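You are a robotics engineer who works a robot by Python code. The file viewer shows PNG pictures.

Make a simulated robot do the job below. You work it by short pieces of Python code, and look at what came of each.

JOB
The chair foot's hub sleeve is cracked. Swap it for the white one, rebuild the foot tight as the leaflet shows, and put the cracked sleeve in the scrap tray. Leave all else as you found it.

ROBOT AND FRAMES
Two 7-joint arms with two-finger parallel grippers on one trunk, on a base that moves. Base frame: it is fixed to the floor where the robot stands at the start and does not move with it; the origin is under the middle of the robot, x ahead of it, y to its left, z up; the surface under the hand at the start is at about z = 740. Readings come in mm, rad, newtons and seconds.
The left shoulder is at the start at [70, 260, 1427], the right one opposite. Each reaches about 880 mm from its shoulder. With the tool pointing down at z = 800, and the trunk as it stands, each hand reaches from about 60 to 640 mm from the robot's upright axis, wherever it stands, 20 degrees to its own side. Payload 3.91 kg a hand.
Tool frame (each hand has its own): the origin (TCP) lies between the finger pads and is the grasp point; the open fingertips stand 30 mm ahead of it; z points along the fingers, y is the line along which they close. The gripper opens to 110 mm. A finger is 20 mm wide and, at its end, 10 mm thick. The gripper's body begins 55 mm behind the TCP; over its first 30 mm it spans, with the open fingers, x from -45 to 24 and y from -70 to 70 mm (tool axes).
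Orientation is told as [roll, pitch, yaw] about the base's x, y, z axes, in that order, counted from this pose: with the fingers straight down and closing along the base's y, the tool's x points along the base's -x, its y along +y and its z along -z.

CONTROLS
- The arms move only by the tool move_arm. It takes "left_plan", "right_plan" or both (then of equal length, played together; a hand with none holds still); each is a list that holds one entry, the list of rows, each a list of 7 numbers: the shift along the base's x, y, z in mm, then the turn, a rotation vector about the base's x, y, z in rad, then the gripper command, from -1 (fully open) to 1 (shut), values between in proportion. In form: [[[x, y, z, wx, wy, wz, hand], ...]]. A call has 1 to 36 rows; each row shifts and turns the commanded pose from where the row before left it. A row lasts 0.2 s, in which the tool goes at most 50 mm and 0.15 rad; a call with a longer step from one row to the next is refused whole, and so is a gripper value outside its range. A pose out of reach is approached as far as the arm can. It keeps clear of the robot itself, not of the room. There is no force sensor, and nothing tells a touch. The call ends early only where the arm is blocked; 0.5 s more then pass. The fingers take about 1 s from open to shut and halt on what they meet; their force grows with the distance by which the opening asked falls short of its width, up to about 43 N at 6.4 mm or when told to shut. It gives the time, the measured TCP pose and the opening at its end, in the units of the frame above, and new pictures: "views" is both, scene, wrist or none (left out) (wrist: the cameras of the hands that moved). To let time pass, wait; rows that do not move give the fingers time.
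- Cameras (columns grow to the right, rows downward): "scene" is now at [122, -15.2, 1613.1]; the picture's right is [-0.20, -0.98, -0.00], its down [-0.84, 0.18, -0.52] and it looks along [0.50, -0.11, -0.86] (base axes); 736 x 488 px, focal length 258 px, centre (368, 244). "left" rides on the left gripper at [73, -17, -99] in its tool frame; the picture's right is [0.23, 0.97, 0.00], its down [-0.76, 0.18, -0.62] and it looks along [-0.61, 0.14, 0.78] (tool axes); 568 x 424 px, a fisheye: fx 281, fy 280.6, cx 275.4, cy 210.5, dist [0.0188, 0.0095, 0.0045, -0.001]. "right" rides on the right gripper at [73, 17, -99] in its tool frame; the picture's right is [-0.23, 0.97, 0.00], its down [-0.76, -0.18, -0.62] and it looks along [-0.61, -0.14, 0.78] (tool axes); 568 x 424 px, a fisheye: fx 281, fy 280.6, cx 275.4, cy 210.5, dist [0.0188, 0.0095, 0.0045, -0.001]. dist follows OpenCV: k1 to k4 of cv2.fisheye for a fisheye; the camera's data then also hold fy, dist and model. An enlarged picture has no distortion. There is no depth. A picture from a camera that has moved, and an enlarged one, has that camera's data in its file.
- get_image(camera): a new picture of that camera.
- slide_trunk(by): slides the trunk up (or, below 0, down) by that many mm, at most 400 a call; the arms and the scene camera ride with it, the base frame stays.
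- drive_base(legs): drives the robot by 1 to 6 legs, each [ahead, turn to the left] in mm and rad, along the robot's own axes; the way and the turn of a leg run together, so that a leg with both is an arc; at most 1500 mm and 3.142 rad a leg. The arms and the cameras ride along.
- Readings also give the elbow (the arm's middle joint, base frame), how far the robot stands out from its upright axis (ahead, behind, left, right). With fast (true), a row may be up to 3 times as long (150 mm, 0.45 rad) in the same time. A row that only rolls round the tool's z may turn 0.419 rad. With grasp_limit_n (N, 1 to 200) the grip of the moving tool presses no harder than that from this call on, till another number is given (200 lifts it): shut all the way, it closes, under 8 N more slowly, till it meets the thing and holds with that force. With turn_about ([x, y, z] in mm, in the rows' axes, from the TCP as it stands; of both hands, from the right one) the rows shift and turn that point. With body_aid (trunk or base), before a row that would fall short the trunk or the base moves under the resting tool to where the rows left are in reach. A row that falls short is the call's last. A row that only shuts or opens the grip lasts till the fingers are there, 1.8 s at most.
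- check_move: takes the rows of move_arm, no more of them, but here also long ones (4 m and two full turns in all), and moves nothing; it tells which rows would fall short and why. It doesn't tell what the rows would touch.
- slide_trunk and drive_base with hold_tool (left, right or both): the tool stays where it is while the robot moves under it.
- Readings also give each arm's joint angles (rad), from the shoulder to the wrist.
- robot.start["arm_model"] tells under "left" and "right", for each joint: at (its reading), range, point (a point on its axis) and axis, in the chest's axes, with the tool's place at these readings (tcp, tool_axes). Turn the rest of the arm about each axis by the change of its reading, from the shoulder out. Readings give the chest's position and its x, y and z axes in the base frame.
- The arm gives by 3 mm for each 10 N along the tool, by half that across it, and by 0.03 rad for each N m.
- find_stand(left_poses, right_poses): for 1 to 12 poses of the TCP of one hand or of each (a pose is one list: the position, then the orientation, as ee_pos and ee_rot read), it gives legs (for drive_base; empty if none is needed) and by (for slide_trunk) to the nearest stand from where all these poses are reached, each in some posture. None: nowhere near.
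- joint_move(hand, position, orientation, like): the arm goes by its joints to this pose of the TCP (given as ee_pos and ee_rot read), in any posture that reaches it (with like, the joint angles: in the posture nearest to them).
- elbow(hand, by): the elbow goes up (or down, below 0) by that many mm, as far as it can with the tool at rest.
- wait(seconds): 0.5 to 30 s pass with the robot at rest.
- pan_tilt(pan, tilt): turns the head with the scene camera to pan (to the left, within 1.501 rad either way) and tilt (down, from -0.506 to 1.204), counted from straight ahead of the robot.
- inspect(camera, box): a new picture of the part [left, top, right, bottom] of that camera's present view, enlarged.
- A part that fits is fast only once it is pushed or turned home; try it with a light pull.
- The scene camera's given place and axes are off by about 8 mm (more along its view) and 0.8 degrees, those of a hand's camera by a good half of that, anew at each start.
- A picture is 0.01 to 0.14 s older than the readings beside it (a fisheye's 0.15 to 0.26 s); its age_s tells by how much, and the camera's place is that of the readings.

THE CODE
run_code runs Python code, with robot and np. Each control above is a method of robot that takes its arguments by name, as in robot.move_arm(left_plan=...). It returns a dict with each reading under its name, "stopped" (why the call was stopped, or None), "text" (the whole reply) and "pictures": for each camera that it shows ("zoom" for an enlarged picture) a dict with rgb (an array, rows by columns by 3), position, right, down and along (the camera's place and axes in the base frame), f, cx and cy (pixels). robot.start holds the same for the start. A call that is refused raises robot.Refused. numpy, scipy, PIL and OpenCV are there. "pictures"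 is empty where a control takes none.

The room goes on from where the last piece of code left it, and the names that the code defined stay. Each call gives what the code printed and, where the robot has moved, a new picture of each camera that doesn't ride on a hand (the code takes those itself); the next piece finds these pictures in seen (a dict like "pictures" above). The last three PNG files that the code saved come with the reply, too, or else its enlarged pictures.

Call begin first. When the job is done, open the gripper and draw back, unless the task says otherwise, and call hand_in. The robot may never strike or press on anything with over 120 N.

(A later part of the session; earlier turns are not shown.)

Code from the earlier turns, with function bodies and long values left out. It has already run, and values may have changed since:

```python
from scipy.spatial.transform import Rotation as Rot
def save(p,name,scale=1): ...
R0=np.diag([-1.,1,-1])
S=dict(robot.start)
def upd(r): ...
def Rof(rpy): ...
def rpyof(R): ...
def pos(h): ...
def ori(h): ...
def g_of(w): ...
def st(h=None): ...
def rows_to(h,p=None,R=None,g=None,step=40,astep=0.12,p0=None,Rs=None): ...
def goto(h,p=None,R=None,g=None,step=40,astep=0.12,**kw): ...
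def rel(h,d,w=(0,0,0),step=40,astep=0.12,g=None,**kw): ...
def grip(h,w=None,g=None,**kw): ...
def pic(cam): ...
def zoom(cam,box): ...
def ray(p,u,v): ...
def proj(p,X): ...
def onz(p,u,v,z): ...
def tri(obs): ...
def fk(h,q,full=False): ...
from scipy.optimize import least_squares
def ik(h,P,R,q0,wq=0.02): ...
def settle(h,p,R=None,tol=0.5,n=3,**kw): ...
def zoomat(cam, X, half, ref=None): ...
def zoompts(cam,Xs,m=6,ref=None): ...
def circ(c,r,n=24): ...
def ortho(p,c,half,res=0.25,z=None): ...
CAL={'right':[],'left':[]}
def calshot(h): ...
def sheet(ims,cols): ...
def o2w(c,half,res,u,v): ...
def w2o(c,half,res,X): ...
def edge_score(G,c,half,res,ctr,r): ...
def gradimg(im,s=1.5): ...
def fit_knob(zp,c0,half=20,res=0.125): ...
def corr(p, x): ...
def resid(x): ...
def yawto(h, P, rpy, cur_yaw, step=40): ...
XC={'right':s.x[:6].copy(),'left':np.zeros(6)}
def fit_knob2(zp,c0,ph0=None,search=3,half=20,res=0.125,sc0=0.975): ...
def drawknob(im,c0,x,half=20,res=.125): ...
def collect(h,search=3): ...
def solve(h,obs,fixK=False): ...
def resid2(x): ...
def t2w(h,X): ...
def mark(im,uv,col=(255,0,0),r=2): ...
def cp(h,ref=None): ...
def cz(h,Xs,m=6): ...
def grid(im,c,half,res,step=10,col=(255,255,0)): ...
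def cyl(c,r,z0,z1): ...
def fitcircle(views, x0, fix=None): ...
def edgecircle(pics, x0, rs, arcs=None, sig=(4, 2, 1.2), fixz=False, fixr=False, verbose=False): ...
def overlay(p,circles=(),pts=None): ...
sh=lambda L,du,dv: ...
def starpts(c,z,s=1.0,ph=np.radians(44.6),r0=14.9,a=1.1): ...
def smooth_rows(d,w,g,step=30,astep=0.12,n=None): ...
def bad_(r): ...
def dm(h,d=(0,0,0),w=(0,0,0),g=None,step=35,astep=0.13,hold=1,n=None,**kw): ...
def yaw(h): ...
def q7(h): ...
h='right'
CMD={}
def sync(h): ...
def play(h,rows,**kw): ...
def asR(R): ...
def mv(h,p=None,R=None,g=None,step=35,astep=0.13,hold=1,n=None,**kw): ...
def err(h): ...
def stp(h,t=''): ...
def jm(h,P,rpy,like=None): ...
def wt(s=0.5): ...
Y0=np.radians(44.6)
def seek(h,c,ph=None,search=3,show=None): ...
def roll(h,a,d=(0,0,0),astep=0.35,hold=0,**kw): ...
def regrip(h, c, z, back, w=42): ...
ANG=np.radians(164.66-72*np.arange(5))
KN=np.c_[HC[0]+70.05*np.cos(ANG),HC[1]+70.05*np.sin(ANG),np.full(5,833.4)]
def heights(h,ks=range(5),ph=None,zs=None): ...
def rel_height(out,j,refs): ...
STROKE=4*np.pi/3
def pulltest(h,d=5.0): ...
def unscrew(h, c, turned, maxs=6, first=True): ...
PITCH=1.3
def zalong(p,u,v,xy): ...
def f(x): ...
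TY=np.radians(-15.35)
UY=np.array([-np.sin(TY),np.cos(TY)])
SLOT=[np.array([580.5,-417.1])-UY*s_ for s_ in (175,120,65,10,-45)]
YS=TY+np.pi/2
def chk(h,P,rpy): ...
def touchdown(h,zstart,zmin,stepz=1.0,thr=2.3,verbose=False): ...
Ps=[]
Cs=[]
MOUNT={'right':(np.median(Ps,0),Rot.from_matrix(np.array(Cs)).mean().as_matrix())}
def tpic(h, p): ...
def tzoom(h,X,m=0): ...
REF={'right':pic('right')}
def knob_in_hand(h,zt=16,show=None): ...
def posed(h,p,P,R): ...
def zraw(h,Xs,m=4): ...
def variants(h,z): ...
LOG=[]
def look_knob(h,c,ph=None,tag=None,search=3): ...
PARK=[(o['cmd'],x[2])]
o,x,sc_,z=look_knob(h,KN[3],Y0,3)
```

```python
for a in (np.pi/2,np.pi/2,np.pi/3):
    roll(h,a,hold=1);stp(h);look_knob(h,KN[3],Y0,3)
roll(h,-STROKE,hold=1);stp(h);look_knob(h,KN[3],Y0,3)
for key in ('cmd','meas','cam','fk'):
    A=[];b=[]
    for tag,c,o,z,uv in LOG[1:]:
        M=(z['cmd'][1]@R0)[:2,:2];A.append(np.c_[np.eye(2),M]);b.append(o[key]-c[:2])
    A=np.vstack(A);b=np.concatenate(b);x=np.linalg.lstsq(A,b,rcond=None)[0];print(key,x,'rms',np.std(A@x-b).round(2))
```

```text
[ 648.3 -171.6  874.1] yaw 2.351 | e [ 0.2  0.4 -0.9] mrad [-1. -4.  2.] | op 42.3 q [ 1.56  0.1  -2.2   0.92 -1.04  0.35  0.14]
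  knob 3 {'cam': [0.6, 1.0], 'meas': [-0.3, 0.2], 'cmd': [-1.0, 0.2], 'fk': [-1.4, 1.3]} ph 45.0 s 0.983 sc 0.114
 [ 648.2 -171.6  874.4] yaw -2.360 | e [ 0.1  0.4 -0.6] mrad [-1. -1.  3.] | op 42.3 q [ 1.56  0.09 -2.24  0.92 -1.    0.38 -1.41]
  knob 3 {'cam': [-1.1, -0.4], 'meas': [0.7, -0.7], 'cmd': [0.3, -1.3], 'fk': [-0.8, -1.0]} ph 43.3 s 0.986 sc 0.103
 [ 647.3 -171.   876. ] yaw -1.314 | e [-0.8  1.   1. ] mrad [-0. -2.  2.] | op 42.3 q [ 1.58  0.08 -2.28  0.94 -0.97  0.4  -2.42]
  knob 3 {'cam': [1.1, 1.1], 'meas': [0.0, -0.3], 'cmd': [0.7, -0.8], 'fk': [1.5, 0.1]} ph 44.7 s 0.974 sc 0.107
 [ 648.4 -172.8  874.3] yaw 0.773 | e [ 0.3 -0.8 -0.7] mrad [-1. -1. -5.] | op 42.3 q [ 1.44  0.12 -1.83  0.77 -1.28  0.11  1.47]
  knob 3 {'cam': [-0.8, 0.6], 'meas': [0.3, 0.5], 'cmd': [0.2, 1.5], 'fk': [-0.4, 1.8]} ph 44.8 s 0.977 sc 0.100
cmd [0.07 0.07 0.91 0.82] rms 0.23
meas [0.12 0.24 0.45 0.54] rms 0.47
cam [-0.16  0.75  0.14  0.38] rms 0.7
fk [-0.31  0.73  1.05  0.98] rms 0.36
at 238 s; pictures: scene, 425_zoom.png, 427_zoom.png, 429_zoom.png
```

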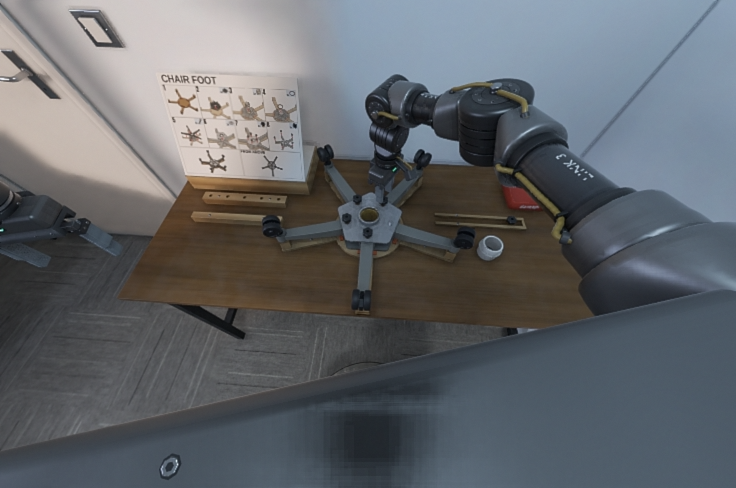

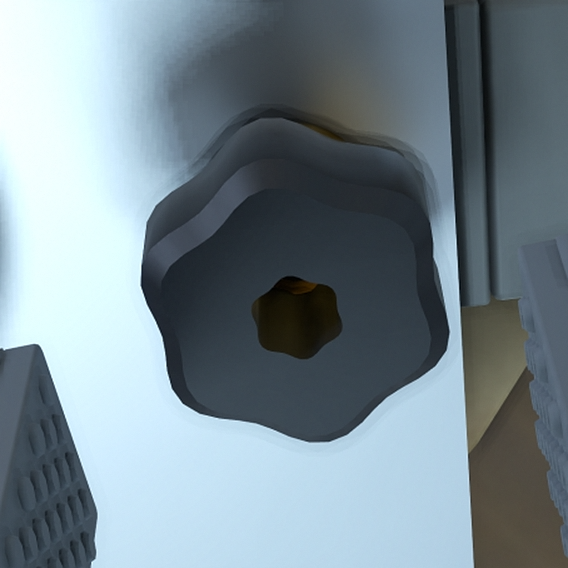

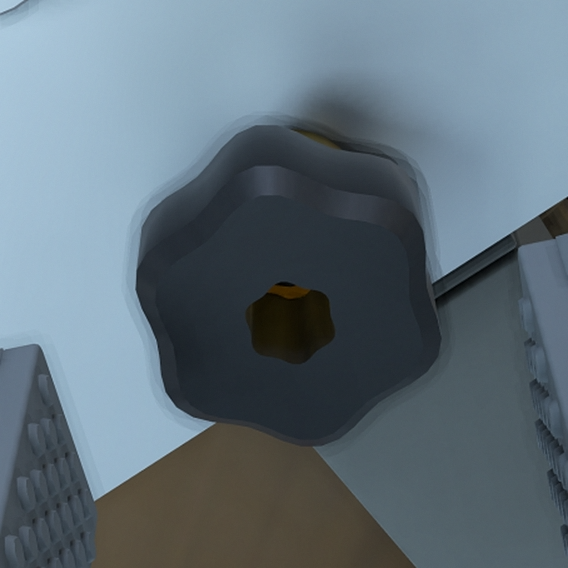

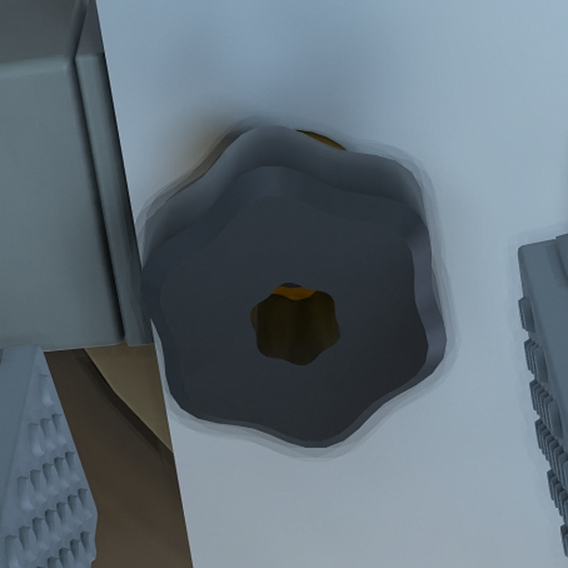

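```python
mv(h,[600,-150,930],[0,0,Y0])
r=upd(robot.slide_trunk(by=-70,hold_tool='right'));st();print(S['chest position'])
sync('left');jm(h,[600,-150,930],[0,0,Y0]);stp(h)
MOUNT['right']=(MOUNT['right'][0]+np.array([0.91,-0.85,0]),MOUNT['right'][1])
C2=[]
def visible(h,c,R_,P_):
    ref=posed(h,REF[h],P_,R_);uv=proj(ref,c)[0]
    if not(40<uv[0]<530 and 25<uv[1]<225): return False
    # keep clear of the fingers
    w=S[h+'_opening']/2
    F=np.array([[x,sg*(w+t),z] for sg in(-1,1) for x in(-10,0,10) for t in (0,8,16) for z in np.linspace(-40,30,15)])
    fu=proj(ref,P_+F@R_.T);rad=17/np.linalg.norm(c-ref['position'])*281
    return np.linalg.norm(fu-uv,axis=1).min()>rad+3
def shot2(h):
    wt(0.5);n=0
    for j in range(4):
        if visible(h,KN[j],CMD[h][1],CMD[h][0]):
            z=zraw(h,cyl(KN[j],24,828,838),2);p=variants(h,z)['cmd'];x,sc_,im=fit_knob2(p,KN[j],Y0,2.4)
            if sc_>0.085: C2.append((len(VW),j,z,proj(p,[x[0],x[1],KN[j][2]])[0]));n+=1
    VW.append(CMD[h][0].copy());return n
VW=[]
grip(h,110)
for P,rpy in [((600,-120,885),(0,0,0)),((600,-120,980),(0,0,0)),((620,-220,930),(0,0,0.3)),((570,-40,930),(0,0,0)),((530,-120,890),(0,-0.5,0)),((600,-170,905),(0.4,0,0)),((590,-90,915),(-0.3,0,0)),((600,-130,900),(0,-0.3,1.6)),((610,-110,900),(0,0,1.6)),((610,-100,960),(0,0,3.1)),((620,-100,885),(0,0,3.1)),((605,-100,900),(0,0,4.5))]:
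    if chk(h,P,rpy):
        mv(h,P,rpy);print(P,rpy,shot2(h),np.round(S[h+'_joint angles'],2))
roll(h,Y0-4.5,[0,0,30]);stp(h)
def solve2(withf):
    def f(x):
        K=x[7:].reshape(4,3);o=[]
        for i,j,z,uv in C2:
            q=dict(z);P,R=z['cmd'];q['position']=P+R@MOUNT[h][0];q['right'],q['down'],q['along']=(R@MOUNT[h][1]).T;q=corr(q,x[:6])
            if withf:q['f']=q['f']*x[6]
            o_,d=ray(q,*uv);e=K[j]-o_;o.append(e-d*(e@d))
        return np.r_[np.concatenate(o),(x[6]-1)*3]
    s=least_squares(f,np.r_[XC[h],1,KN[:4].ravel()],x_scale=np.r_[1,1,1,.005,.005,.005,.01,np.ones(12)],loss='soft_l1',f_scale=0.4)
    print(s.x[:3],np.degrees(s.x[3:6]),'%.4f'%s.x[6],'rms %.3f'%np.sqrt((s.fun**2).mean()));print(s.x[7:].reshape(4,3));return s
sa=solve2(False);sb=solve2(True)
E=sa.fun[:-1].reshape(-1,3)
for i in range(len(VW)):
    m=[k for k,o in enumerate(C2) if o[0]==i]
    if m: print(i,E[m].mean(0),np.linalg.norm(E[m]-E[m].mean(0),axis=1))
```

```text
left [449.9 451.  991.7] [ 0. -0. -0.] open 110.0 q [ 2.14  1.07 -2.13  1.94 -1.43  0.22  2.38] t 241.1
right [ 600.8 -150.   931.6] [-0.    0.    0.78] open 42.3 q [ 1.77  0.24 -1.93  1.33 -1.31  0.26  1.89] t 241.1
[0.8, 0.6, 1185.1]
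 [ 600.  -151.5  929.6] yaw 0.779 | e [ 0.  -1.5 -0.4] mrad [-1. -1.  1.] | op 42.3 q [ 1.78  0.23 -1.97  1.34 -1.28  0.28  1.91]
(600, -120, 885) (0, 0, 0) 3 [ 1.65  0.17 -1.89  1.24 -1.31  0.17  2.66]
(600, -120, 980) (0, 0, 0) 4 [ 1.87  0.16 -1.97  1.31 -1.31  0.38  2.72]
(620, -220, 930) (0, 0, 0.3) 3 [ 1.83  0.32 -2.12  1.31 -1.18  0.35  2.27]
(570, -40, 930) (0, 0, 0) 2 [ 1.79  0.01 -1.95  1.32 -1.26  0.3   2.88]
(530, -120, 890) right hand would fall short: row 2, 3, 4 (row 2: joint 5, 7 at its end (1 is at the shoulder); short by 4.0 mm and 0.017 rad; another posture of the arm reaches the last pose; with body_aid the robot looks for a place from which the rows are in reach)
(600, -170, 905) (0.4, 0, 0) 4 [ 1.66  0.51 -1.88  1.44 -0.98  0.34  2.58]
(590, -90, 915) (-0.3, 0, 0) 3 [ 1.79 -0.16 -2.2   1.11 -1.36  0.39  2.76]
(600, -130, 900) (0, -0.3, 1.6) 2 [ 1.8   0.32 -2.19  1.45 -0.76  0.4   1.2 ]
(610, -110, 900) (0, 0, 1.6) 2 [ 1.82  0.07 -2.22  1.28 -1.02  0.42  1.21]
(610, -100, 960) (0, 0, 3.1) 4 [ 1.93  0.05 -2.22  1.29 -1.06  0.52 -0.27]
(620, -100, 885) (0, 0, 3.1) 2 [ 1.77  0.02 -2.23  1.17 -1.03  0.43 -0.32]
(605, -100, 900) (0, 0, 4.5) 3 [ 1.81  0.06 -2.2   1.28 -1.04  0.4  -1.68]
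Traceback (most recent call last):
  File "code40", line 27, in <module>
    roll(h,Y0-4.5,[0,0,30]);stp(h)
    ~~~~^^^^^^^^^^^^^^^^^^^
  File "code24", line 7, in roll
    return dm(h,d,[0,0,a],astep=astep,hold=hold,**kw)
  File "code22", line 23, in dm
    r=play(h,smooth_rows(d,w,g,step,astep,n)+[[0,0,0,0,0,0,g]]*hold,**kw)
  File "code23", line 9, in play
    r=upd(robot.move_arm(**{h+'_plan':[rr_]},**kw))
          ~~~~~~~~~~~~~~^^^^^^^^^^^^^^^^^^^^^^^^^^
Refused: row 5 steps farther than a row can; nothing moved
at 274 s; pictures: scene, 498_zoom.png, 499_zoom.png, 500_zoom.png
```

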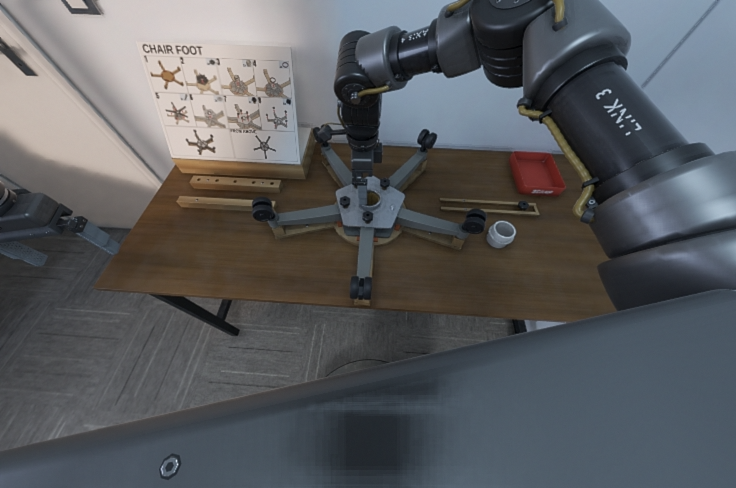

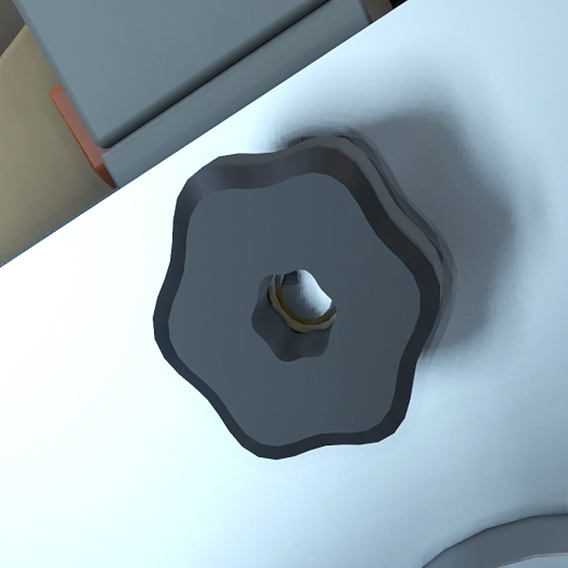

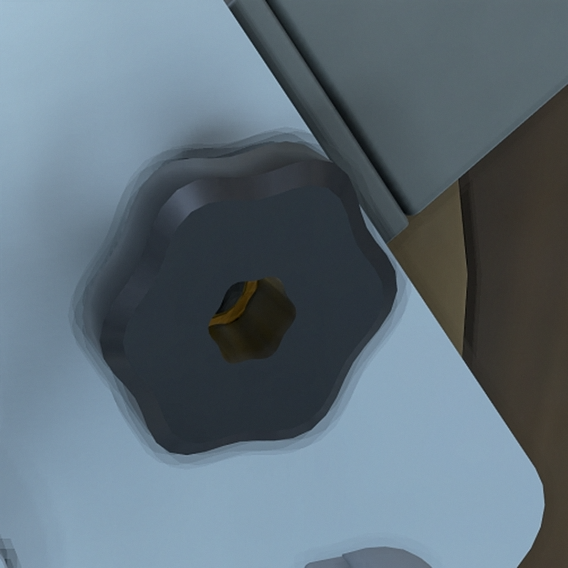

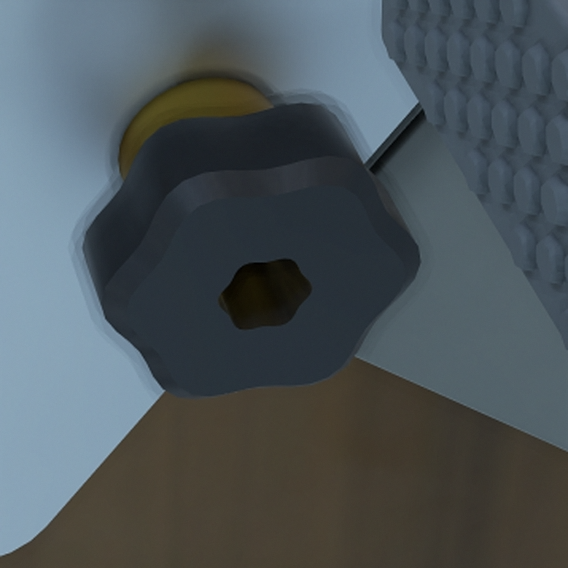

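```python
dm(h,[0,0,30]);roll(h,Y0-4.5);stp(h)
def solve2(withf):
    def f(x):
        K=x[7:].reshape(4,3);o=[]
        for i,j,z,uv in C2:
            q=dict(z);P,R=z['cmd'];q['position']=P+R@MOUNT[h][0];q['right'],q['down'],q['along']=(R@MOUNT[h][1]).T;q=corr(q,x[:6])
            if withf:q['f']=q['f']*x[6]
            o_,d=ray(q,*uv);e=K[j]-o_;o.append(e-d*(e@d))
        return np.r_[np.concatenate(o),(x[6]-1)*3]
    s=least_squares(f,np.r_[XC[h],1,KN[:4].ravel()],x_scale=np.r_[1,1,1,.005,.005,.005,.01,np.ones(12)],loss='soft_l1',f_scale=0.4)
    print(s.x[:3],np.degrees(s.x[3:6]),'%.4f'%s.x[6],'rms %.3f'%np.sqrt((s.fun**2).mean()));print(s.x[7:].reshape(4,3));return s
print(XC[h][:3],np.degrees(XC[h][3:]));print(KN)
sa=solve2(False);sb=solve2(True)
E=sa.fun[:-1].reshape(-1,3)
for i in range(len(VW)):
    m=[k for k,o in enumerate(C2) if o[0]==i]
    if m: print(i,E[m].mean(0),np.linalg.norm(E[m]-E[m].mean(0),axis=1))
```

```text
[ 604.6 -100.9  929.8] yaw 0.778 | e [-0.4 -0.9 -0.2] mrad [-4.  0. -0.] | op 109.8 q [ 1.78  0.1  -1.99  1.24 -1.25  0.32  1.94]
[-2.51  4.43 -9.82] [-0.01  0.03 -0.93]
[[ 536.77  -98.81  833.4 ]
 [ 601.07  -47.37  833.4 ]
 [ 669.87  -92.63  833.4 ]
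 [ 648.08 -172.04  833.4 ]
 [ 565.82 -175.86  833.4 ]]
[-4.41  2.36 -8.33] [-0.44  0.55 -0.72] 1.0000 rms 0.513
[[ 537.35  -98.71  830.55]
 [ 601.69  -47.18  831.23]
 [ 670.95  -92.42  831.65]
 [ 649.19 -172.06  831.76]]
[-4.42  2.16 -7.61] [-0.49  0.56 -0.71] 0.9957 rms 0.511
[[ 537.38  -98.75  830.58]
 [ 601.67  -47.14  831.23]
 [ 670.94  -92.37  831.71]
 [ 649.15 -172.06  831.82]]
0 [-0.14 -0.42 -0.01] [0.4  0.24 0.23]
1 [-0.19  0.12  0.04] [0.53 0.3  0.38 0.56]
2 [ 0.22 -0.21 -0.08] [0.15 0.05 0.14]
3 [ 1.01 -0.88  0.53] [0.23 0.23]
4 [-0.59  0.29 -0.17] [0.29 0.22 0.15 0.31]
5 [ 0.18  0.2  -0.  ] [0.47 0.32 0.15]
6 [ 0.38 -0.27 -0.12] [0.28 0.28]
7 [-0.19  0.82  0.39] [0.42 0.42]
8 [-0.36 -0.37  0.07] [0.4  0.08 0.2  0.39]
9 [-0.19  0.56 -0.01] [0.23 0.23]
10 [ 1.91  0.31 -0.11] [0.32 0.37 0.12]
at 279 s; pictures: scene
```

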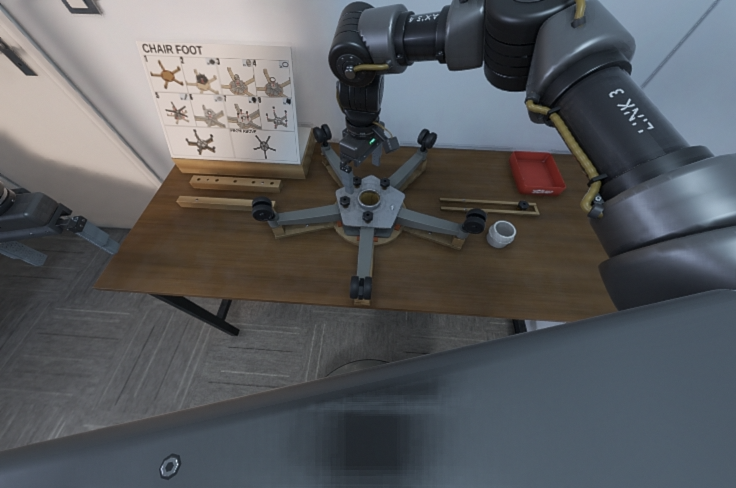

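```python
def best(h,z,wc=0.75):
    Rc=np.c_[z['right'],z['down'],z['along']]@MOUNT[h][1].T
    R=Rot.from_matrix(np.array([z['meas'][1],Rc,z['fk'][1],z['cmd'][1]])).mean(weights=[1,1,1,0.4]).as_matrix()
    P=wc*z['cmd'][0]+(1-wc)*(z['meas'][0]+(z['position']-Rc@np.array([73,17,-99.])))/2
    return P,R
for k,(tag,c,o,z,uv) in enumerate(LOG[1:]): C2.append((100+k,3,z,uv))
for wc in (1,0.75,0.5):
  for useR in (0,1):
    D=[]
    for i,j,z,uv in C2:
        P,R=best(h,z,wc)
        if not useR: R=z['cmd'][1]
        q=dict(z);q['position']=P+R@MOUNT[h][0];q['right'],q['down'],q['along']=(R@MOUNT[h][1]).T;D.append((j,q,uv))
    def f(x):
        c=x[6:9];a=x[9];r=x[10];K=np.c_[c[0]+r*np.cos(a-np.radians(72)*np.arange(5)),c[1]+r*np.sin(a-np.radians(72)*np.arange(5)),np.full(5,c[2])];o=[]
        for j,q,uv in D:
            o_,d=ray(corr(q,x[:6]),*uv);e=K[j]-o_;o.append(e-d*(e@d))
        return np.concatenate(o)
    s=least_squares(f,np.r_[XC[h],604.3,-117.3,832,ANG[0],70],x_scale=np.r_[1,1,1,.005,.005,.005,1,1,1,.01,1],loss='soft_l1',f_scale=0.4)
    print(wc,useR,s.x[:3],np.degrees(s.x[3:6]),s.x[6:9],np.degrees(s.x[9]).round(2),s.x[10].round(2),'rms %.3f'%np.sqrt((s.fun**2).mean()))
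    if wc==0.75 and useR: sbest=s
```

```text
1 0 [-4.25  1.95 -7.36] [-0.39  0.49 -0.51] [ 605.09 -117.29  831.15] 164.54 69.97 rms 0.537
1 1 [-4.5   1.51 -7.54] [-0.54  0.59 -0.63] [ 604.94 -117.39  831.2 ] 164.67 69.98 rms 0.444
0.75 0 [-3.82  2.23 -7.42] [-0.34  0.39 -0.51] [ 604.98 -117.13  831.07] 164.51 69.99 rms 0.424
0.75 1 [-4.04  1.83 -7.64] [-0.48  0.48 -0.62] [ 604.84 -117.23  831.16] 164.63 70.01 rms 0.333
0.5 0 [-3.38  2.46 -7.48] [-0.3   0.28 -0.52] [ 604.87 -116.97  830.99] 164.47 70.01 rms 0.327
0.5 1 [-3.62  2.07 -7.69] [-0.44  0.37 -0.6 ] [ 604.73 -117.06  831.08] 164.58 70.03 rms 0.245
at 279 s; pictures: none, as the robot has not moved
```

```python
SOL={}
for wc in (0.5,0.4,0.3,0.15,0):
    D=[]
    for i,j,z,uv in C2:
        P,R=best(h,z,wc)
        q=dict(z);q['position']=P+R@MOUNT[h][0];q['right'],q['down'],q['along']=(R@MOUNT[h][1]).T;D.append((j,q,uv))
    s=least_squares(f,np.r_[XC[h],604.3,-117.3,832,ANG[0],70],x_scale=np.r_[1,1,1,.005,.005,.005,1,1,1,.01,1],loss='soft_l1',f_scale=0.4);SOL[wc]=s
    print(wc,s.x[:3],np.degrees(s.x[3:6]),s.x[6:9],np.degrees(s.x[9]).round(2),s.x[10].round(2),'rms %.3f'%np.sqrt((s.fun**2).mean()))
s=SOL[0.4];XC[h]=s.x[:6].copy();HC=np.r_[s.x[6:8],831.1];ANG=np.radians(164.6-72*np.arange(5))
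KN=np.c_[HC[0]+70*np.cos(ANG),HC[1]+70*np.sin(ANG),np.full(5,831.1)];print(KN)
def bz(h,Xs,m=4):
    z=zraw(h,Xs,m);P,R=best(h,z,0.4);q=posed(h,z,P,R);q['PR']=(P,R);return q
def look_knob(h,c,ph=None,tag=None,search=3,show=None):
    p=bz(h,cyl(c,26,c[2]-8,c[2]+4),2)
    x,sc_,im=fit_knob2(p,np.array(c,float),ph,search)
    print('  knob',tag,x[:2].round(1),'d',(x[:2]-c[:2]).round(1),'rel hand',(x[:2]-p['PR'][0][:2]).round(1),'ph %.1f s %.3f sc %.3f'%(np.degrees(x[2])%60,x[3],sc_))
    if show: save(p,show)
    return x,sc_,p
grip(h,42)
mv(h,np.r_[KN[3][:2],875],[0,0,Y0]);stp(h);look_knob(h,KN[3],Y0,3)
print(robot.check_move(right_plan=[smooth_rows([0,0,-26],[0,0,0],0.2,n=2)+smooth_rows([0,0,0],[0,0,STROKE],0.2,astep=0.4)])['text'])
```

```text
0.5 [-3.62  2.07 -7.69] [-0.44  0.37 -0.6 ] [ 604.73 -117.06  831.08] 164.58 70.03 rms 0.245
0.4 [-3.48  2.15 -7.66] [-0.42  0.34 -0.59] [ 604.69 -117.    831.04] 164.56 70.03 rms 0.222
0.3 [-3.38  2.23 -7.59] [-0.4   0.31 -0.58] [ 604.66 -116.94  831.  ] 164.54 70.01 rms 0.210
0.15 [-3.26  2.38 -7.43] [-0.36  0.28 -0.56] [ 604.63 -116.86  830.96] 164.52 69.98 rms 0.213
0 [-3.15  2.6  -7.23] [-0.31  0.26 -0.54] [ 604.6  -116.79  830.92] 164.5 69.93 rms 0.242
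[[ 537.21  -98.41  831.1 ]
 [ 601.52  -47.07  831.1 ]
 [ 670.22  -92.37  831.1 ]
 [ 648.37 -171.7   831.1 ]
 [ 566.16 -175.44  831.1 ]]
 [ 649.4 -169.9  875.3] yaw 0.778 | e [1.  1.8 0.3] mrad [-3.  1. -0.] | op 42.1 q [ 1.7   0.13 -2.14  1.02 -1.15  0.39  1.73]
  knob 3 [ 648.1 -173.9] d [-0.2 -2.2] rel hand [-0.7 -3.4] ph 44.4 s 0.970 sc 0.100
every row is in reach
at 281 s; pictures: scene, 508_zoom.png
```

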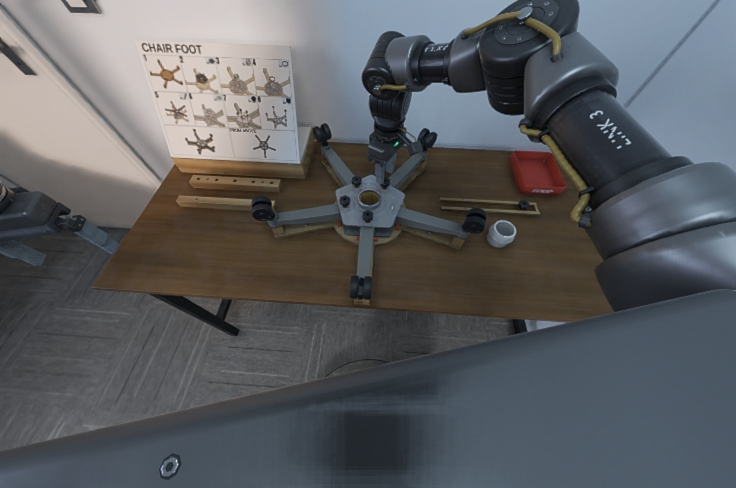

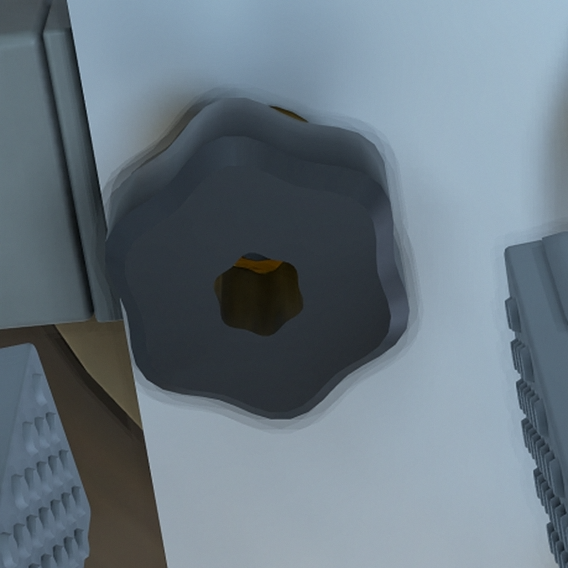

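```python
for k in range(2):
    wt(0.5);stp(h);look_knob(h,KN[3],Y0,3)
print(S['chest position'],S['robot x, y, heading'])
```

```text
[ 649.2 -169.6  875.4] yaw 0.778 | e [0.8 2.1 0.4] mrad [-4.  0. -0.] | op 42.1 q [ 1.7   0.13 -2.14  1.02 -1.15  0.38  1.73]
  knob 3 [ 647.7 -172.3] d [-0.7 -0.6] rel hand [-1.1 -2. ] ph 44.6 s 0.977 sc 0.100
 [ 649.3 -169.7  875.5] yaw 0.778 | e [0.9 2.  0.5] mrad [-4.  0. -0.] | op 42.1 q [ 1.7   0.13 -2.14  1.02 -1.15  0.38  1.73]
  knob 3 [ 647.6 -172.3] d [-0.7 -0.6] rel hand [-1.1 -1.9] ph 44.6 s 0.977 sc 0.101
[0.5, 1.1, 1184.0] [1.6, -2.1, -0.001]
at 282 s; pictures: scene, 512_zoom.png, 514_zoom.png
```

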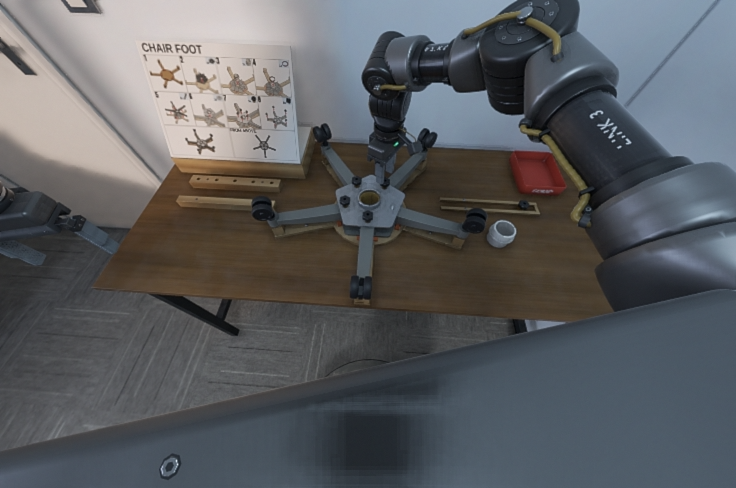

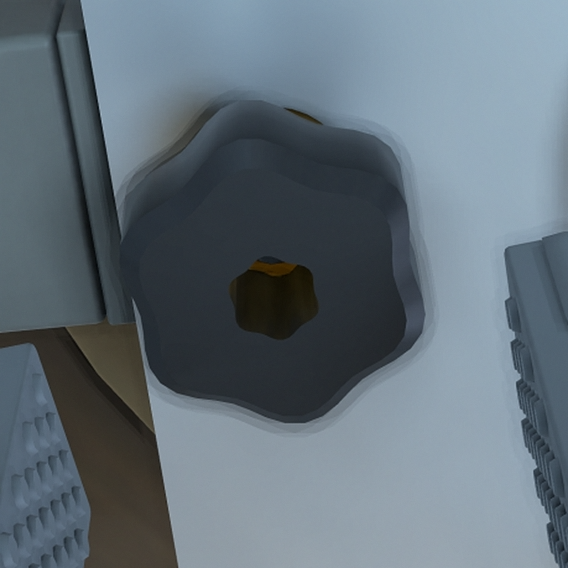

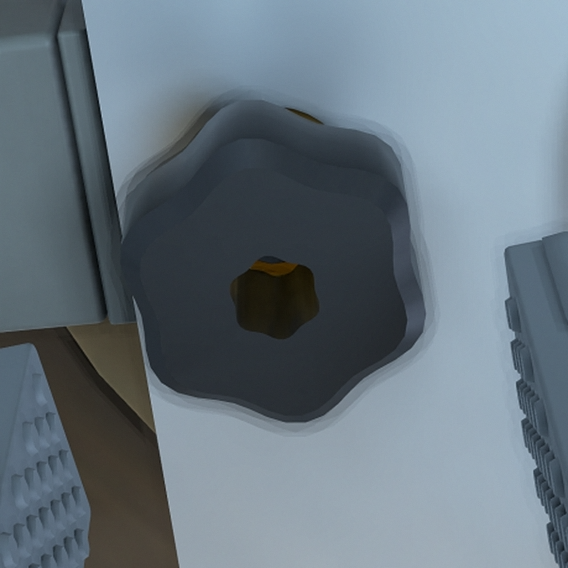

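```python
ZG=847.5
def centre_on(h,c,ph=None,tol=0.5,n=3,tag=None):
    for i in range(n):
        wt(0.5)
        p=bz(h,cyl(c,26,c[2]-8,c[2]+4),2);x,sc_,im=fit_knob2(p,np.array(c,float),ph,3.2)
        d=x[:2]-p['PR'][0][:2]
        print('   centre',tag,d.round(1),'ph %.1f s %.3f sc %.3f'%(np.degrees(x[2])%60,x[3],sc_))
        if sc_<0.075: print('weak fit');return None
        if np.linalg.norm(d)<tol: break
        dm(h,np.r_[d*(1 if i==0 else 0.7),0],n=1,hold=0)
    return x
def unscrew(h,c,turned=0,maxs=9,test_from=6):
    for s_ in range(maxs):
        z=ZG+PITCH*turned/(2*np.pi)
        if s_==0: grip(h,g=1.0)
        else:
            grip(h,42);roll(h,-STROKE,astep=0.4);mv(h,np.r_[c[:2],z],n=1,hold=0);grip(h,g=1.0)
        op=S[h+'_opening']
        if not 28<op<33: stp(h,'odd grip');return turned,None
        za=pos(h)[2]
        ok=roll(h,STROKE,[0,0,0.5+PITCH*STROKE/2/np.pi],astep=0.4,hold=0);turned+=STROKE
        zb=pos(h)[2];e=err(h)
        if not ok: stp(h,'stopped');return turned,None
        up=0
        if round(turned/STROKE)>=test_from:
            zc=CMD[h][0][2];dm(h,[0,0,5],n=2,hold=2);up=pos(h)[2]-zb
            if up<=2.5: dm(h,[0,0,-5],n=1,hold=0)
        print('turned %d; op %.1f->%.1f z %.1f->%.1f; pull %.1f'%(round(np.degrees(turned)),op,S[h+'_opening'],za,zb,up),e[0].round(1),(e[1]*1000).round(0))
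        if up>2.5: return turned,True
    return turned,False
def take_knob(h,j):
    mv(h,np.r_[KN[j][:2],875],[0,0,Y0],g=g_of(42))
    mv(h,np.r_[KN[j][:2],ZG],n=4)
    x=centre_on(h,KN[j],Y0,tag=j)
    if x is None: return False
    c=(CMD[h][0][:2]+KN[j][:2])/2
    t,free=unscrew(h,c)
    if not free: return False
    dm(h,[0,0,6],n=3,hold=0);dm(h,[0,0,30],n=4);wt(0.5);stp(h)
    x,sc_,zp=knob_in_hand(h,show='a.png');print('in hand',x,sc_)
    return sc_>0.08
def park_knob(h,k):
    mv(h,np.r_[CMD[h][0][:2],935],hold=0);roll(h,YS-(Y0+STROKE))
    if not mv(h,np.r_[SLOT[k],935],[0,0,YS],hold=0): return False
    if not mv(h,np.r_[SLOT[k],800]): return False
    if not touchdown(h,789,778): stp(h,'no touch');return False
    stp(h,'down');dm(h,[0,0,2],n=1,hold=0);grip(h,42)
    dm(h,[0,0,30],n=4);wt(0.5)
    x,sc_,p=look_knob(h,np.r_[SLOT[k],768.4],tag='slot%d'%k,show='b.png');PARK.append((x[:2],x[2]))
    mv(h,np.r_[SLOT[k],935],hold=0);return True
print(take_knob(h,3))
```

```text
centre 3 [-0.3 -1.4] ph 44.9 s 0.976 sc 0.106
   centre 3 [-0.1  0.3] ph 44.8 s 0.975 sc 0.106
turned 240; op 30.3->30.3 z 847.2->847.8; pull 0.0 [-0.6  0.1 -1.1] [3. 2. 1.]
turned 480; op 30.6->30.6 z 847.6->847.4; pull 0.0 [ 0.5 -0.2 -2.3] [-3.  0.  4.]
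turned 720; op 30.1->30.1 z 849.2->850.2; pull 0.0 [ 0.6  1.6 -0.4] [ 1. -1. -0.]
turned 960; op 30.4->30.4 z 849.4->849.0; pull 0.0 [ 0.3 -0.3 -2.5] [ 0. -1. -2.]
turned 1200; op 30.4->30.4 z 850.4->851.2; pull 0.0 [-0.  -0.5 -1.1] [ 1.  3. -2.]
turned 1440; op 30.4->30.4 z 852.0->852.8; pull -1.1 [ 1.8 -0.3 -0.4] [-3. -1.  2.]
turned 1680; op 30.3->30.3 z 850.9->853.7; pull 3.7 [-0.2  0.8 -0.4] [-0.  1.  4.]
 [ 648.7 -171.9  894.3] yaw -1.314 | e [ 0.5  0.5 -0.8] mrad [-0.  1.  2.] | op 30.3 q [ 1.76  0.13 -2.23  1.08 -1.08  0.46 -2.4 ]
in hand [ 0.55 -0.06 -0.01  0.99] 0.114
True
at 351 s; pictures: scene, a.png
```

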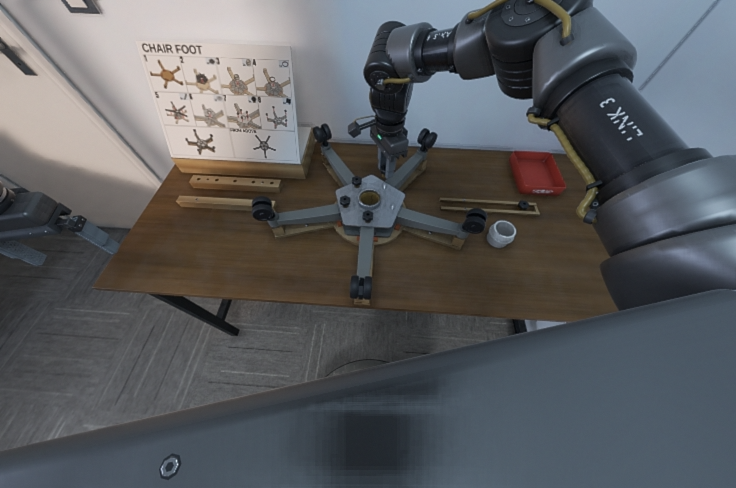

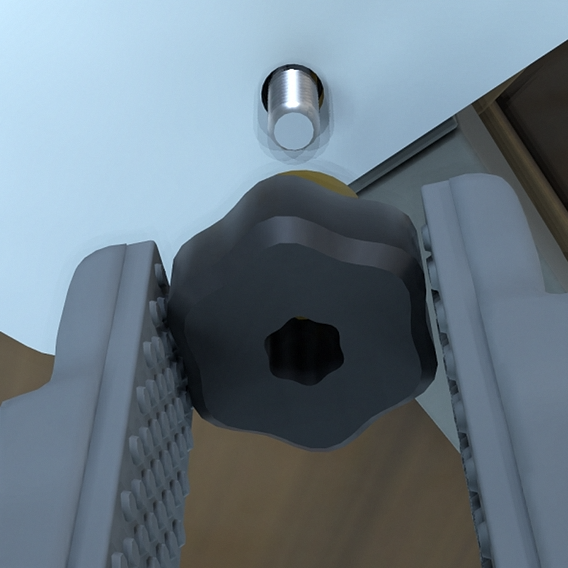

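```python
ok=park_knob(h,1);print(ok)
if ok:
    mv(h,np.r_[KN[2][:2],935],[0,0,Y0]);stp(h)
    t=robot.check_move(right_plan=[smooth_rows([0,0,-88],[0,0,0],0.2,n=3)+smooth_rows([0,0,0],[0,0,STROKE],0.2,astep=0.4)])['text'];print(t)
    if 'every row' in t: print(take_knob(h,2))
```

```text
down [ 548.9 -532.1  782.6] yaw 1.306 | e [0.2 0.7 2.6] mrad [-0. -5.  3.] | op 30.3 q [ 1.52  0.85 -2.13  1.11 -1.01  0.22  0.6 ]
  knob slot1 [ 549.1 -533.1] d [ 0.4 -0.3] rel hand [0.3 0.4] ph 13.6 s 0.971 sc 0.103
True
 [671.4 -92.9 932.5] yaw 0.779 | e [ 1.2 -0.5 -2.5] mrad [4. 1. 1.] | op 42.2 q [ 1.7  -0.15 -2.21  0.6  -1.28  0.62  1.59]
every row is in reach
   centre 2 [-0.3 -0.5] ph 44.7 s 0.980 sc 0.109
   centre 2 [-0.   0.3] ph 45.0 s 0.982 sc 0.108
turned 240; op 30.2->30.2 z 846.4->846.5; pull 0.0 [ 0.  -0.7 -2.4] [-1. -5. -0.]
turned 480; op 30.3->30.3 z 846.4->847.7; pull 0.0 [ 0. -1. -2.] [ 1.  4. -1.]
turned 720; op 30.5->30.5 z 848.3->848.8; pull 0.0 [-0.3  0.1 -1.8] [1. 1. 2.]
turned 960; op 30.3->30.3 z 848.9->849.8; pull 0.0 [-0.6 -1.6 -1.7] [-1.  1.  1.]
turned 1200; op 30.3->30.3 z 847.7->849.2; pull 0.0 [-0.1 -0.4 -3.1] [-0.  4. -1.]
turned 1440; op 30.7->30.7 z 848.8->850.7; pull 0.1 [ 0.1 -1.8 -2.5] [-1.  3. -1.]
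turned 1680; op 30.4->30.4 z 850.5->851.1; pull 5.1 [-0.3  0.2 -3. ] [-4.  1. -0.]
 [670.2 -93.7 892. ] yaw -1.318 | e [ 0.1 -1.1 -3.1] mrad [-5.  1. -2.] | op 30.4 q [ 1.72 -0.14 -2.38  0.75 -1.04  0.68 -2.37]
in hand [ 1.31 -0.14 -0.01  0.99] 0.118
True
at 443 s; pictures: scene, b.png, a.png
```

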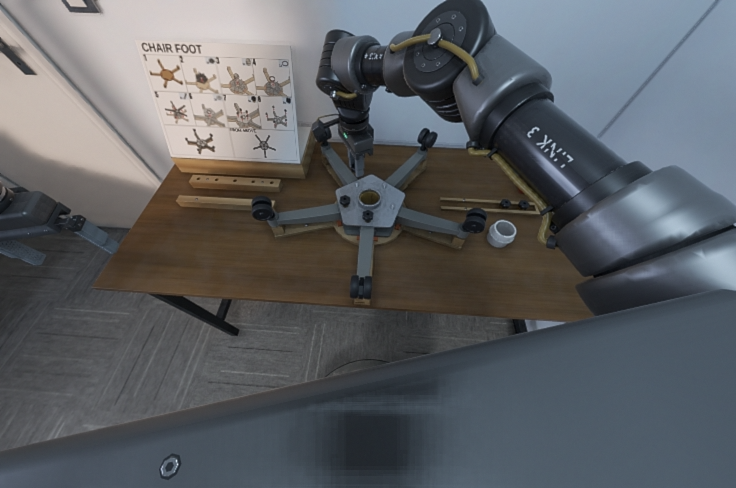

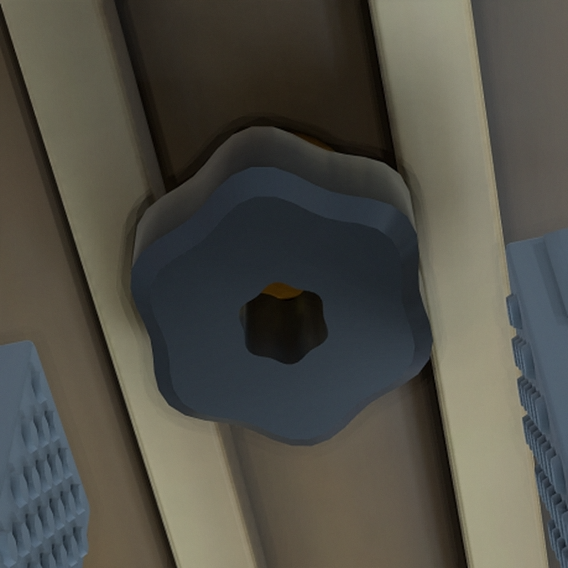

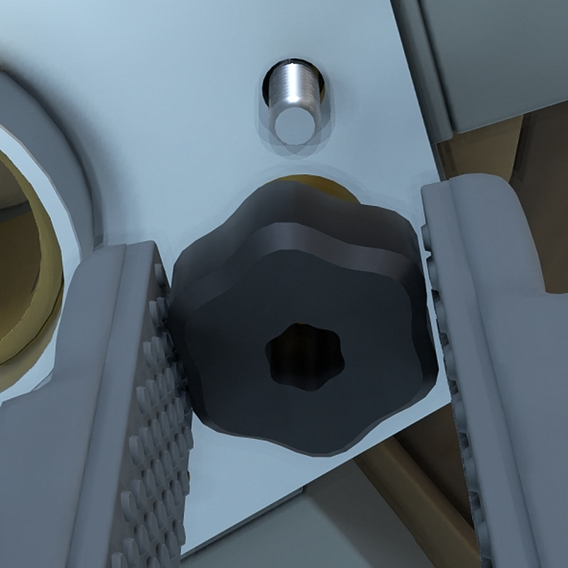

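```python
mv(h,np.r_[CMD[h][0][:2],935],hold=0);roll(h,YS-(Y0+STROKE));stp(h)
mv(h,np.r_[SLOT[2],935],[0,0,YS]);stp(h)
mv(h,np.r_[SLOT[2],810]);stp(h)
for k in range(4): dm(h,[0,0,-3],n=1);stp(h)
print(S['chest position'])
```

```text
[670.8 -93.1 932.2] yaw 1.306 | e [ 0.7 -0.5 -2.8] mrad [-3. -1.  3.] | op 30.4 q [ 1.73 -0.14 -2.23  0.66 -1.25  0.63  1.12]
 [ 562.9 -480.2  933.5] yaw 1.300 | e [-0.4 -0.4 -1.5] mrad [ 1. -1. -3.] | op 30.4 q [ 1.91  0.83 -2.21  1.36 -1.24  0.3   0.78]
 [ 564.  -480.4  806.2] yaw 1.298 | e [ 0.7 -0.6 -3.8] mrad [ 1.  1. -5.] | op 30.4 q [ 1.62  0.79 -2.18  1.24 -1.03  0.21  0.77]
 [ 564.3 -479.2  805.4] yaw 1.300 | e [ 1.   0.6 -1.6] mrad [ 1. -1. -3.] | op 30.4 q [ 1.62  0.79 -2.18  1.24 -1.03  0.21  0.77]
 [ 564.4 -480.   800.8] yaw 1.298 | e [ 1.1 -0.2 -3.2] mrad [ 1. -1. -5.] | op 30.4 q [ 1.61  0.79 -2.18  1.24 -1.02  0.21  0.77]
 [ 564.4 -480.1  798. ] yaw 1.298 | e [ 1.1 -0.3 -3. ] mrad [ 1. -1. -5.] | op 30.4 q [ 1.6   0.79 -2.18  1.23 -1.02  0.21  0.76]
 [ 562.7 -482.   794.8] yaw 1.298 | e [-0.6 -2.2 -3.2] mrad [ 1.  1. -5.] | op 30.4 q [ 1.6   0.78 -2.18  1.22 -1.01  0.21  0.76]
[-0.4, 0.1, 1185.5]
at 456 s; pictures: scene
```

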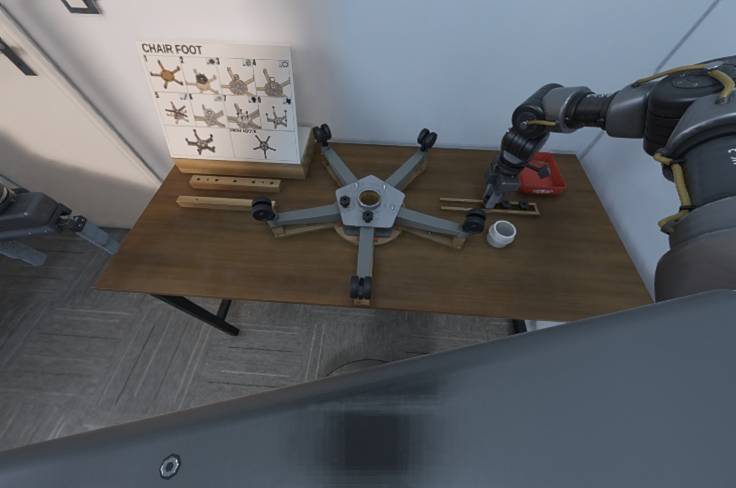

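```python
CMD[h][0]=CMD[h][0]+np.array([0.4,-0.4,-2.8])
def anchor(h):
    P,R=CMD[h];jm(h,P.copy(),rpyof(R))
def park_tail(h,k):
    if not touchdown(h,789,778): stp(h,'no touch');return False
    stp(h,'down');dm(h,[0,0,2.5],n=1,hold=0);stp(h,'eased');grip(h,42);stp(h,'open')
    dm(h,[0,0,30],n=4);wt(0.5);stp(h,'up')
    x,sc_,p=look_knob(h,np.r_[SLOT[k],768.4],tag='slot%d'%k,show='b.png');PARK.append((x[:2],x[2]))
    mv(h,np.r_[SLOT[k],935],hold=0);stp(h,'high');return True
def park_knob(h,k):
    mv(h,np.r_[CMD[h][0][:2],935],hold=0);roll(h,YS-(Y0+STROKE))
    if not mv(h,np.r_[SLOT[k],935],[0,0,YS],hold=0): return False
    stp(h,'over');anchor(h)
    if not mv(h,np.r_[SLOT[k],800]): return False
    stp(h,'low')
    return park_tail(h,k)
ok=park_tail(h,2)
if ok:
    mv(h,np.r_[KN[1][:2],935],[0,0,Y0]);stp(h);anchor(h);stp(h)
    t=robot.check_move(right_plan=[smooth_rows([0,0,-88],[0,0,0],0.2,n=3)+smooth_rows([0,0,0],[0,0,STROKE],0.2,astep=0.4)])['text'];print(t)
    if 'every row' in t: print(take_knob(h,1))
```

```text
down [ 563.1 -480.3  780.6] yaw 1.298 | e [-0.6 -0.1  2.6] mrad [ 0. -3. -5.] | op 30.4 q [ 1.56  0.78 -2.17  1.2  -0.99  0.2   0.76]
eased [ 563.2 -480.3  780.6] yaw 1.298 | e [-0.5 -0.1  0.1] mrad [ 1.  1. -5.] | op 30.4 q [ 1.56  0.78 -2.17  1.2  -1.    0.2   0.76]
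open [ 563.3 -480.3  780.5] yaw 1.298 | e [-0.4 -0.1  0. ] mrad [ 1. -1. -5.] | op 42.5 q [ 1.56  0.78 -2.17  1.2  -1.    0.2   0.76]
up [ 563.4 -480.6  810.6] yaw 1.298 | e [-0.3 -0.4  0.1] mrad [ 1. -1. -5.] | op 42.5 q [ 1.62  0.8  -2.16  1.25 -1.05  0.2   0.76]
  knob slot2 [ 563.1 -480.6] d [-0.2 -0.8] rel hand [-0.6 -0.4] ph 13.8 s 0.967 sc 0.106
high [ 564.3 -480.4  936.7] yaw 1.300 | e [ 1.  -0.6  1.7] mrad [ 1. -1. -3.] | op 42.5 q [ 1.87  0.85 -2.11  1.34 -1.31  0.26  0.75]
 [600.5 -47.  935.6] yaw 0.773 | e [-1.   0.1  0.6] mrad [ 1.  5. -5.] | op 42.5 q [ 1.78 -0.03 -2.    1.14 -1.26  0.38  1.98]
 [601.6 -47.1 935.1] yaw 0.776 | e [ 0.1 -0.   0.1] mrad [ 1.  4. -2.] | op 42.5 q [ 1.78 -0.03 -2.    1.14 -1.26  0.37  1.98]
every row is in reach
   centre 1 [-0.1 -0.5] ph 44.7 s 0.985 sc 0.095
turned 240; op 30.5->30.5 z 848.7->848.1; pull 0.0 [ 0.8 -1.3 -0.8] [ 4. -2. -0.]
turned 480; op 30.2->30.2 z 847.1->848.6; pull 0.0 [-0.5  0.3 -1.1] [-1.  4. -2.]
turned 720; op 30.4->30.4 z 848.6->851.5; pull 0.0 [-0.6  0.9  0.9] [-2.  5. -1.]
turned 960; op 30.5->30.5 z 850.2->850.3; pull 0.0 [-0.3 -1.3 -1.2] [-3.  3.  3.]
turned 1200; op 30.1->30.1 z 850.7->851.4; pull 0.0 [ 0.7 -2.  -0.9] [-5. -0.  2.]
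turned 1440; op 30.2->30.2 z 851.7->853.0; pull 0.1 [ 0.9 -0.2 -0.2] [-3.  2.  1.]
turned 1680; op 30.5->30.5 z 849.9->852.8; pull 4.4 [-0.7 -0.7 -1.3] [-1. -1. -4.]
 [601.9 -48.1 892.8] yaw -1.321 | e [ 0.4 -1.  -2.3] mrad [-1. -1. -5.] | op 30.5 q [ 1.79 -0.06 -2.19  1.18 -1.04  0.43 -2.1 ]
in hand [ 0.66 -0.04 -0.    0.98] 0.117
True
at 539 s; pictures: scene, b.png, a.png
```

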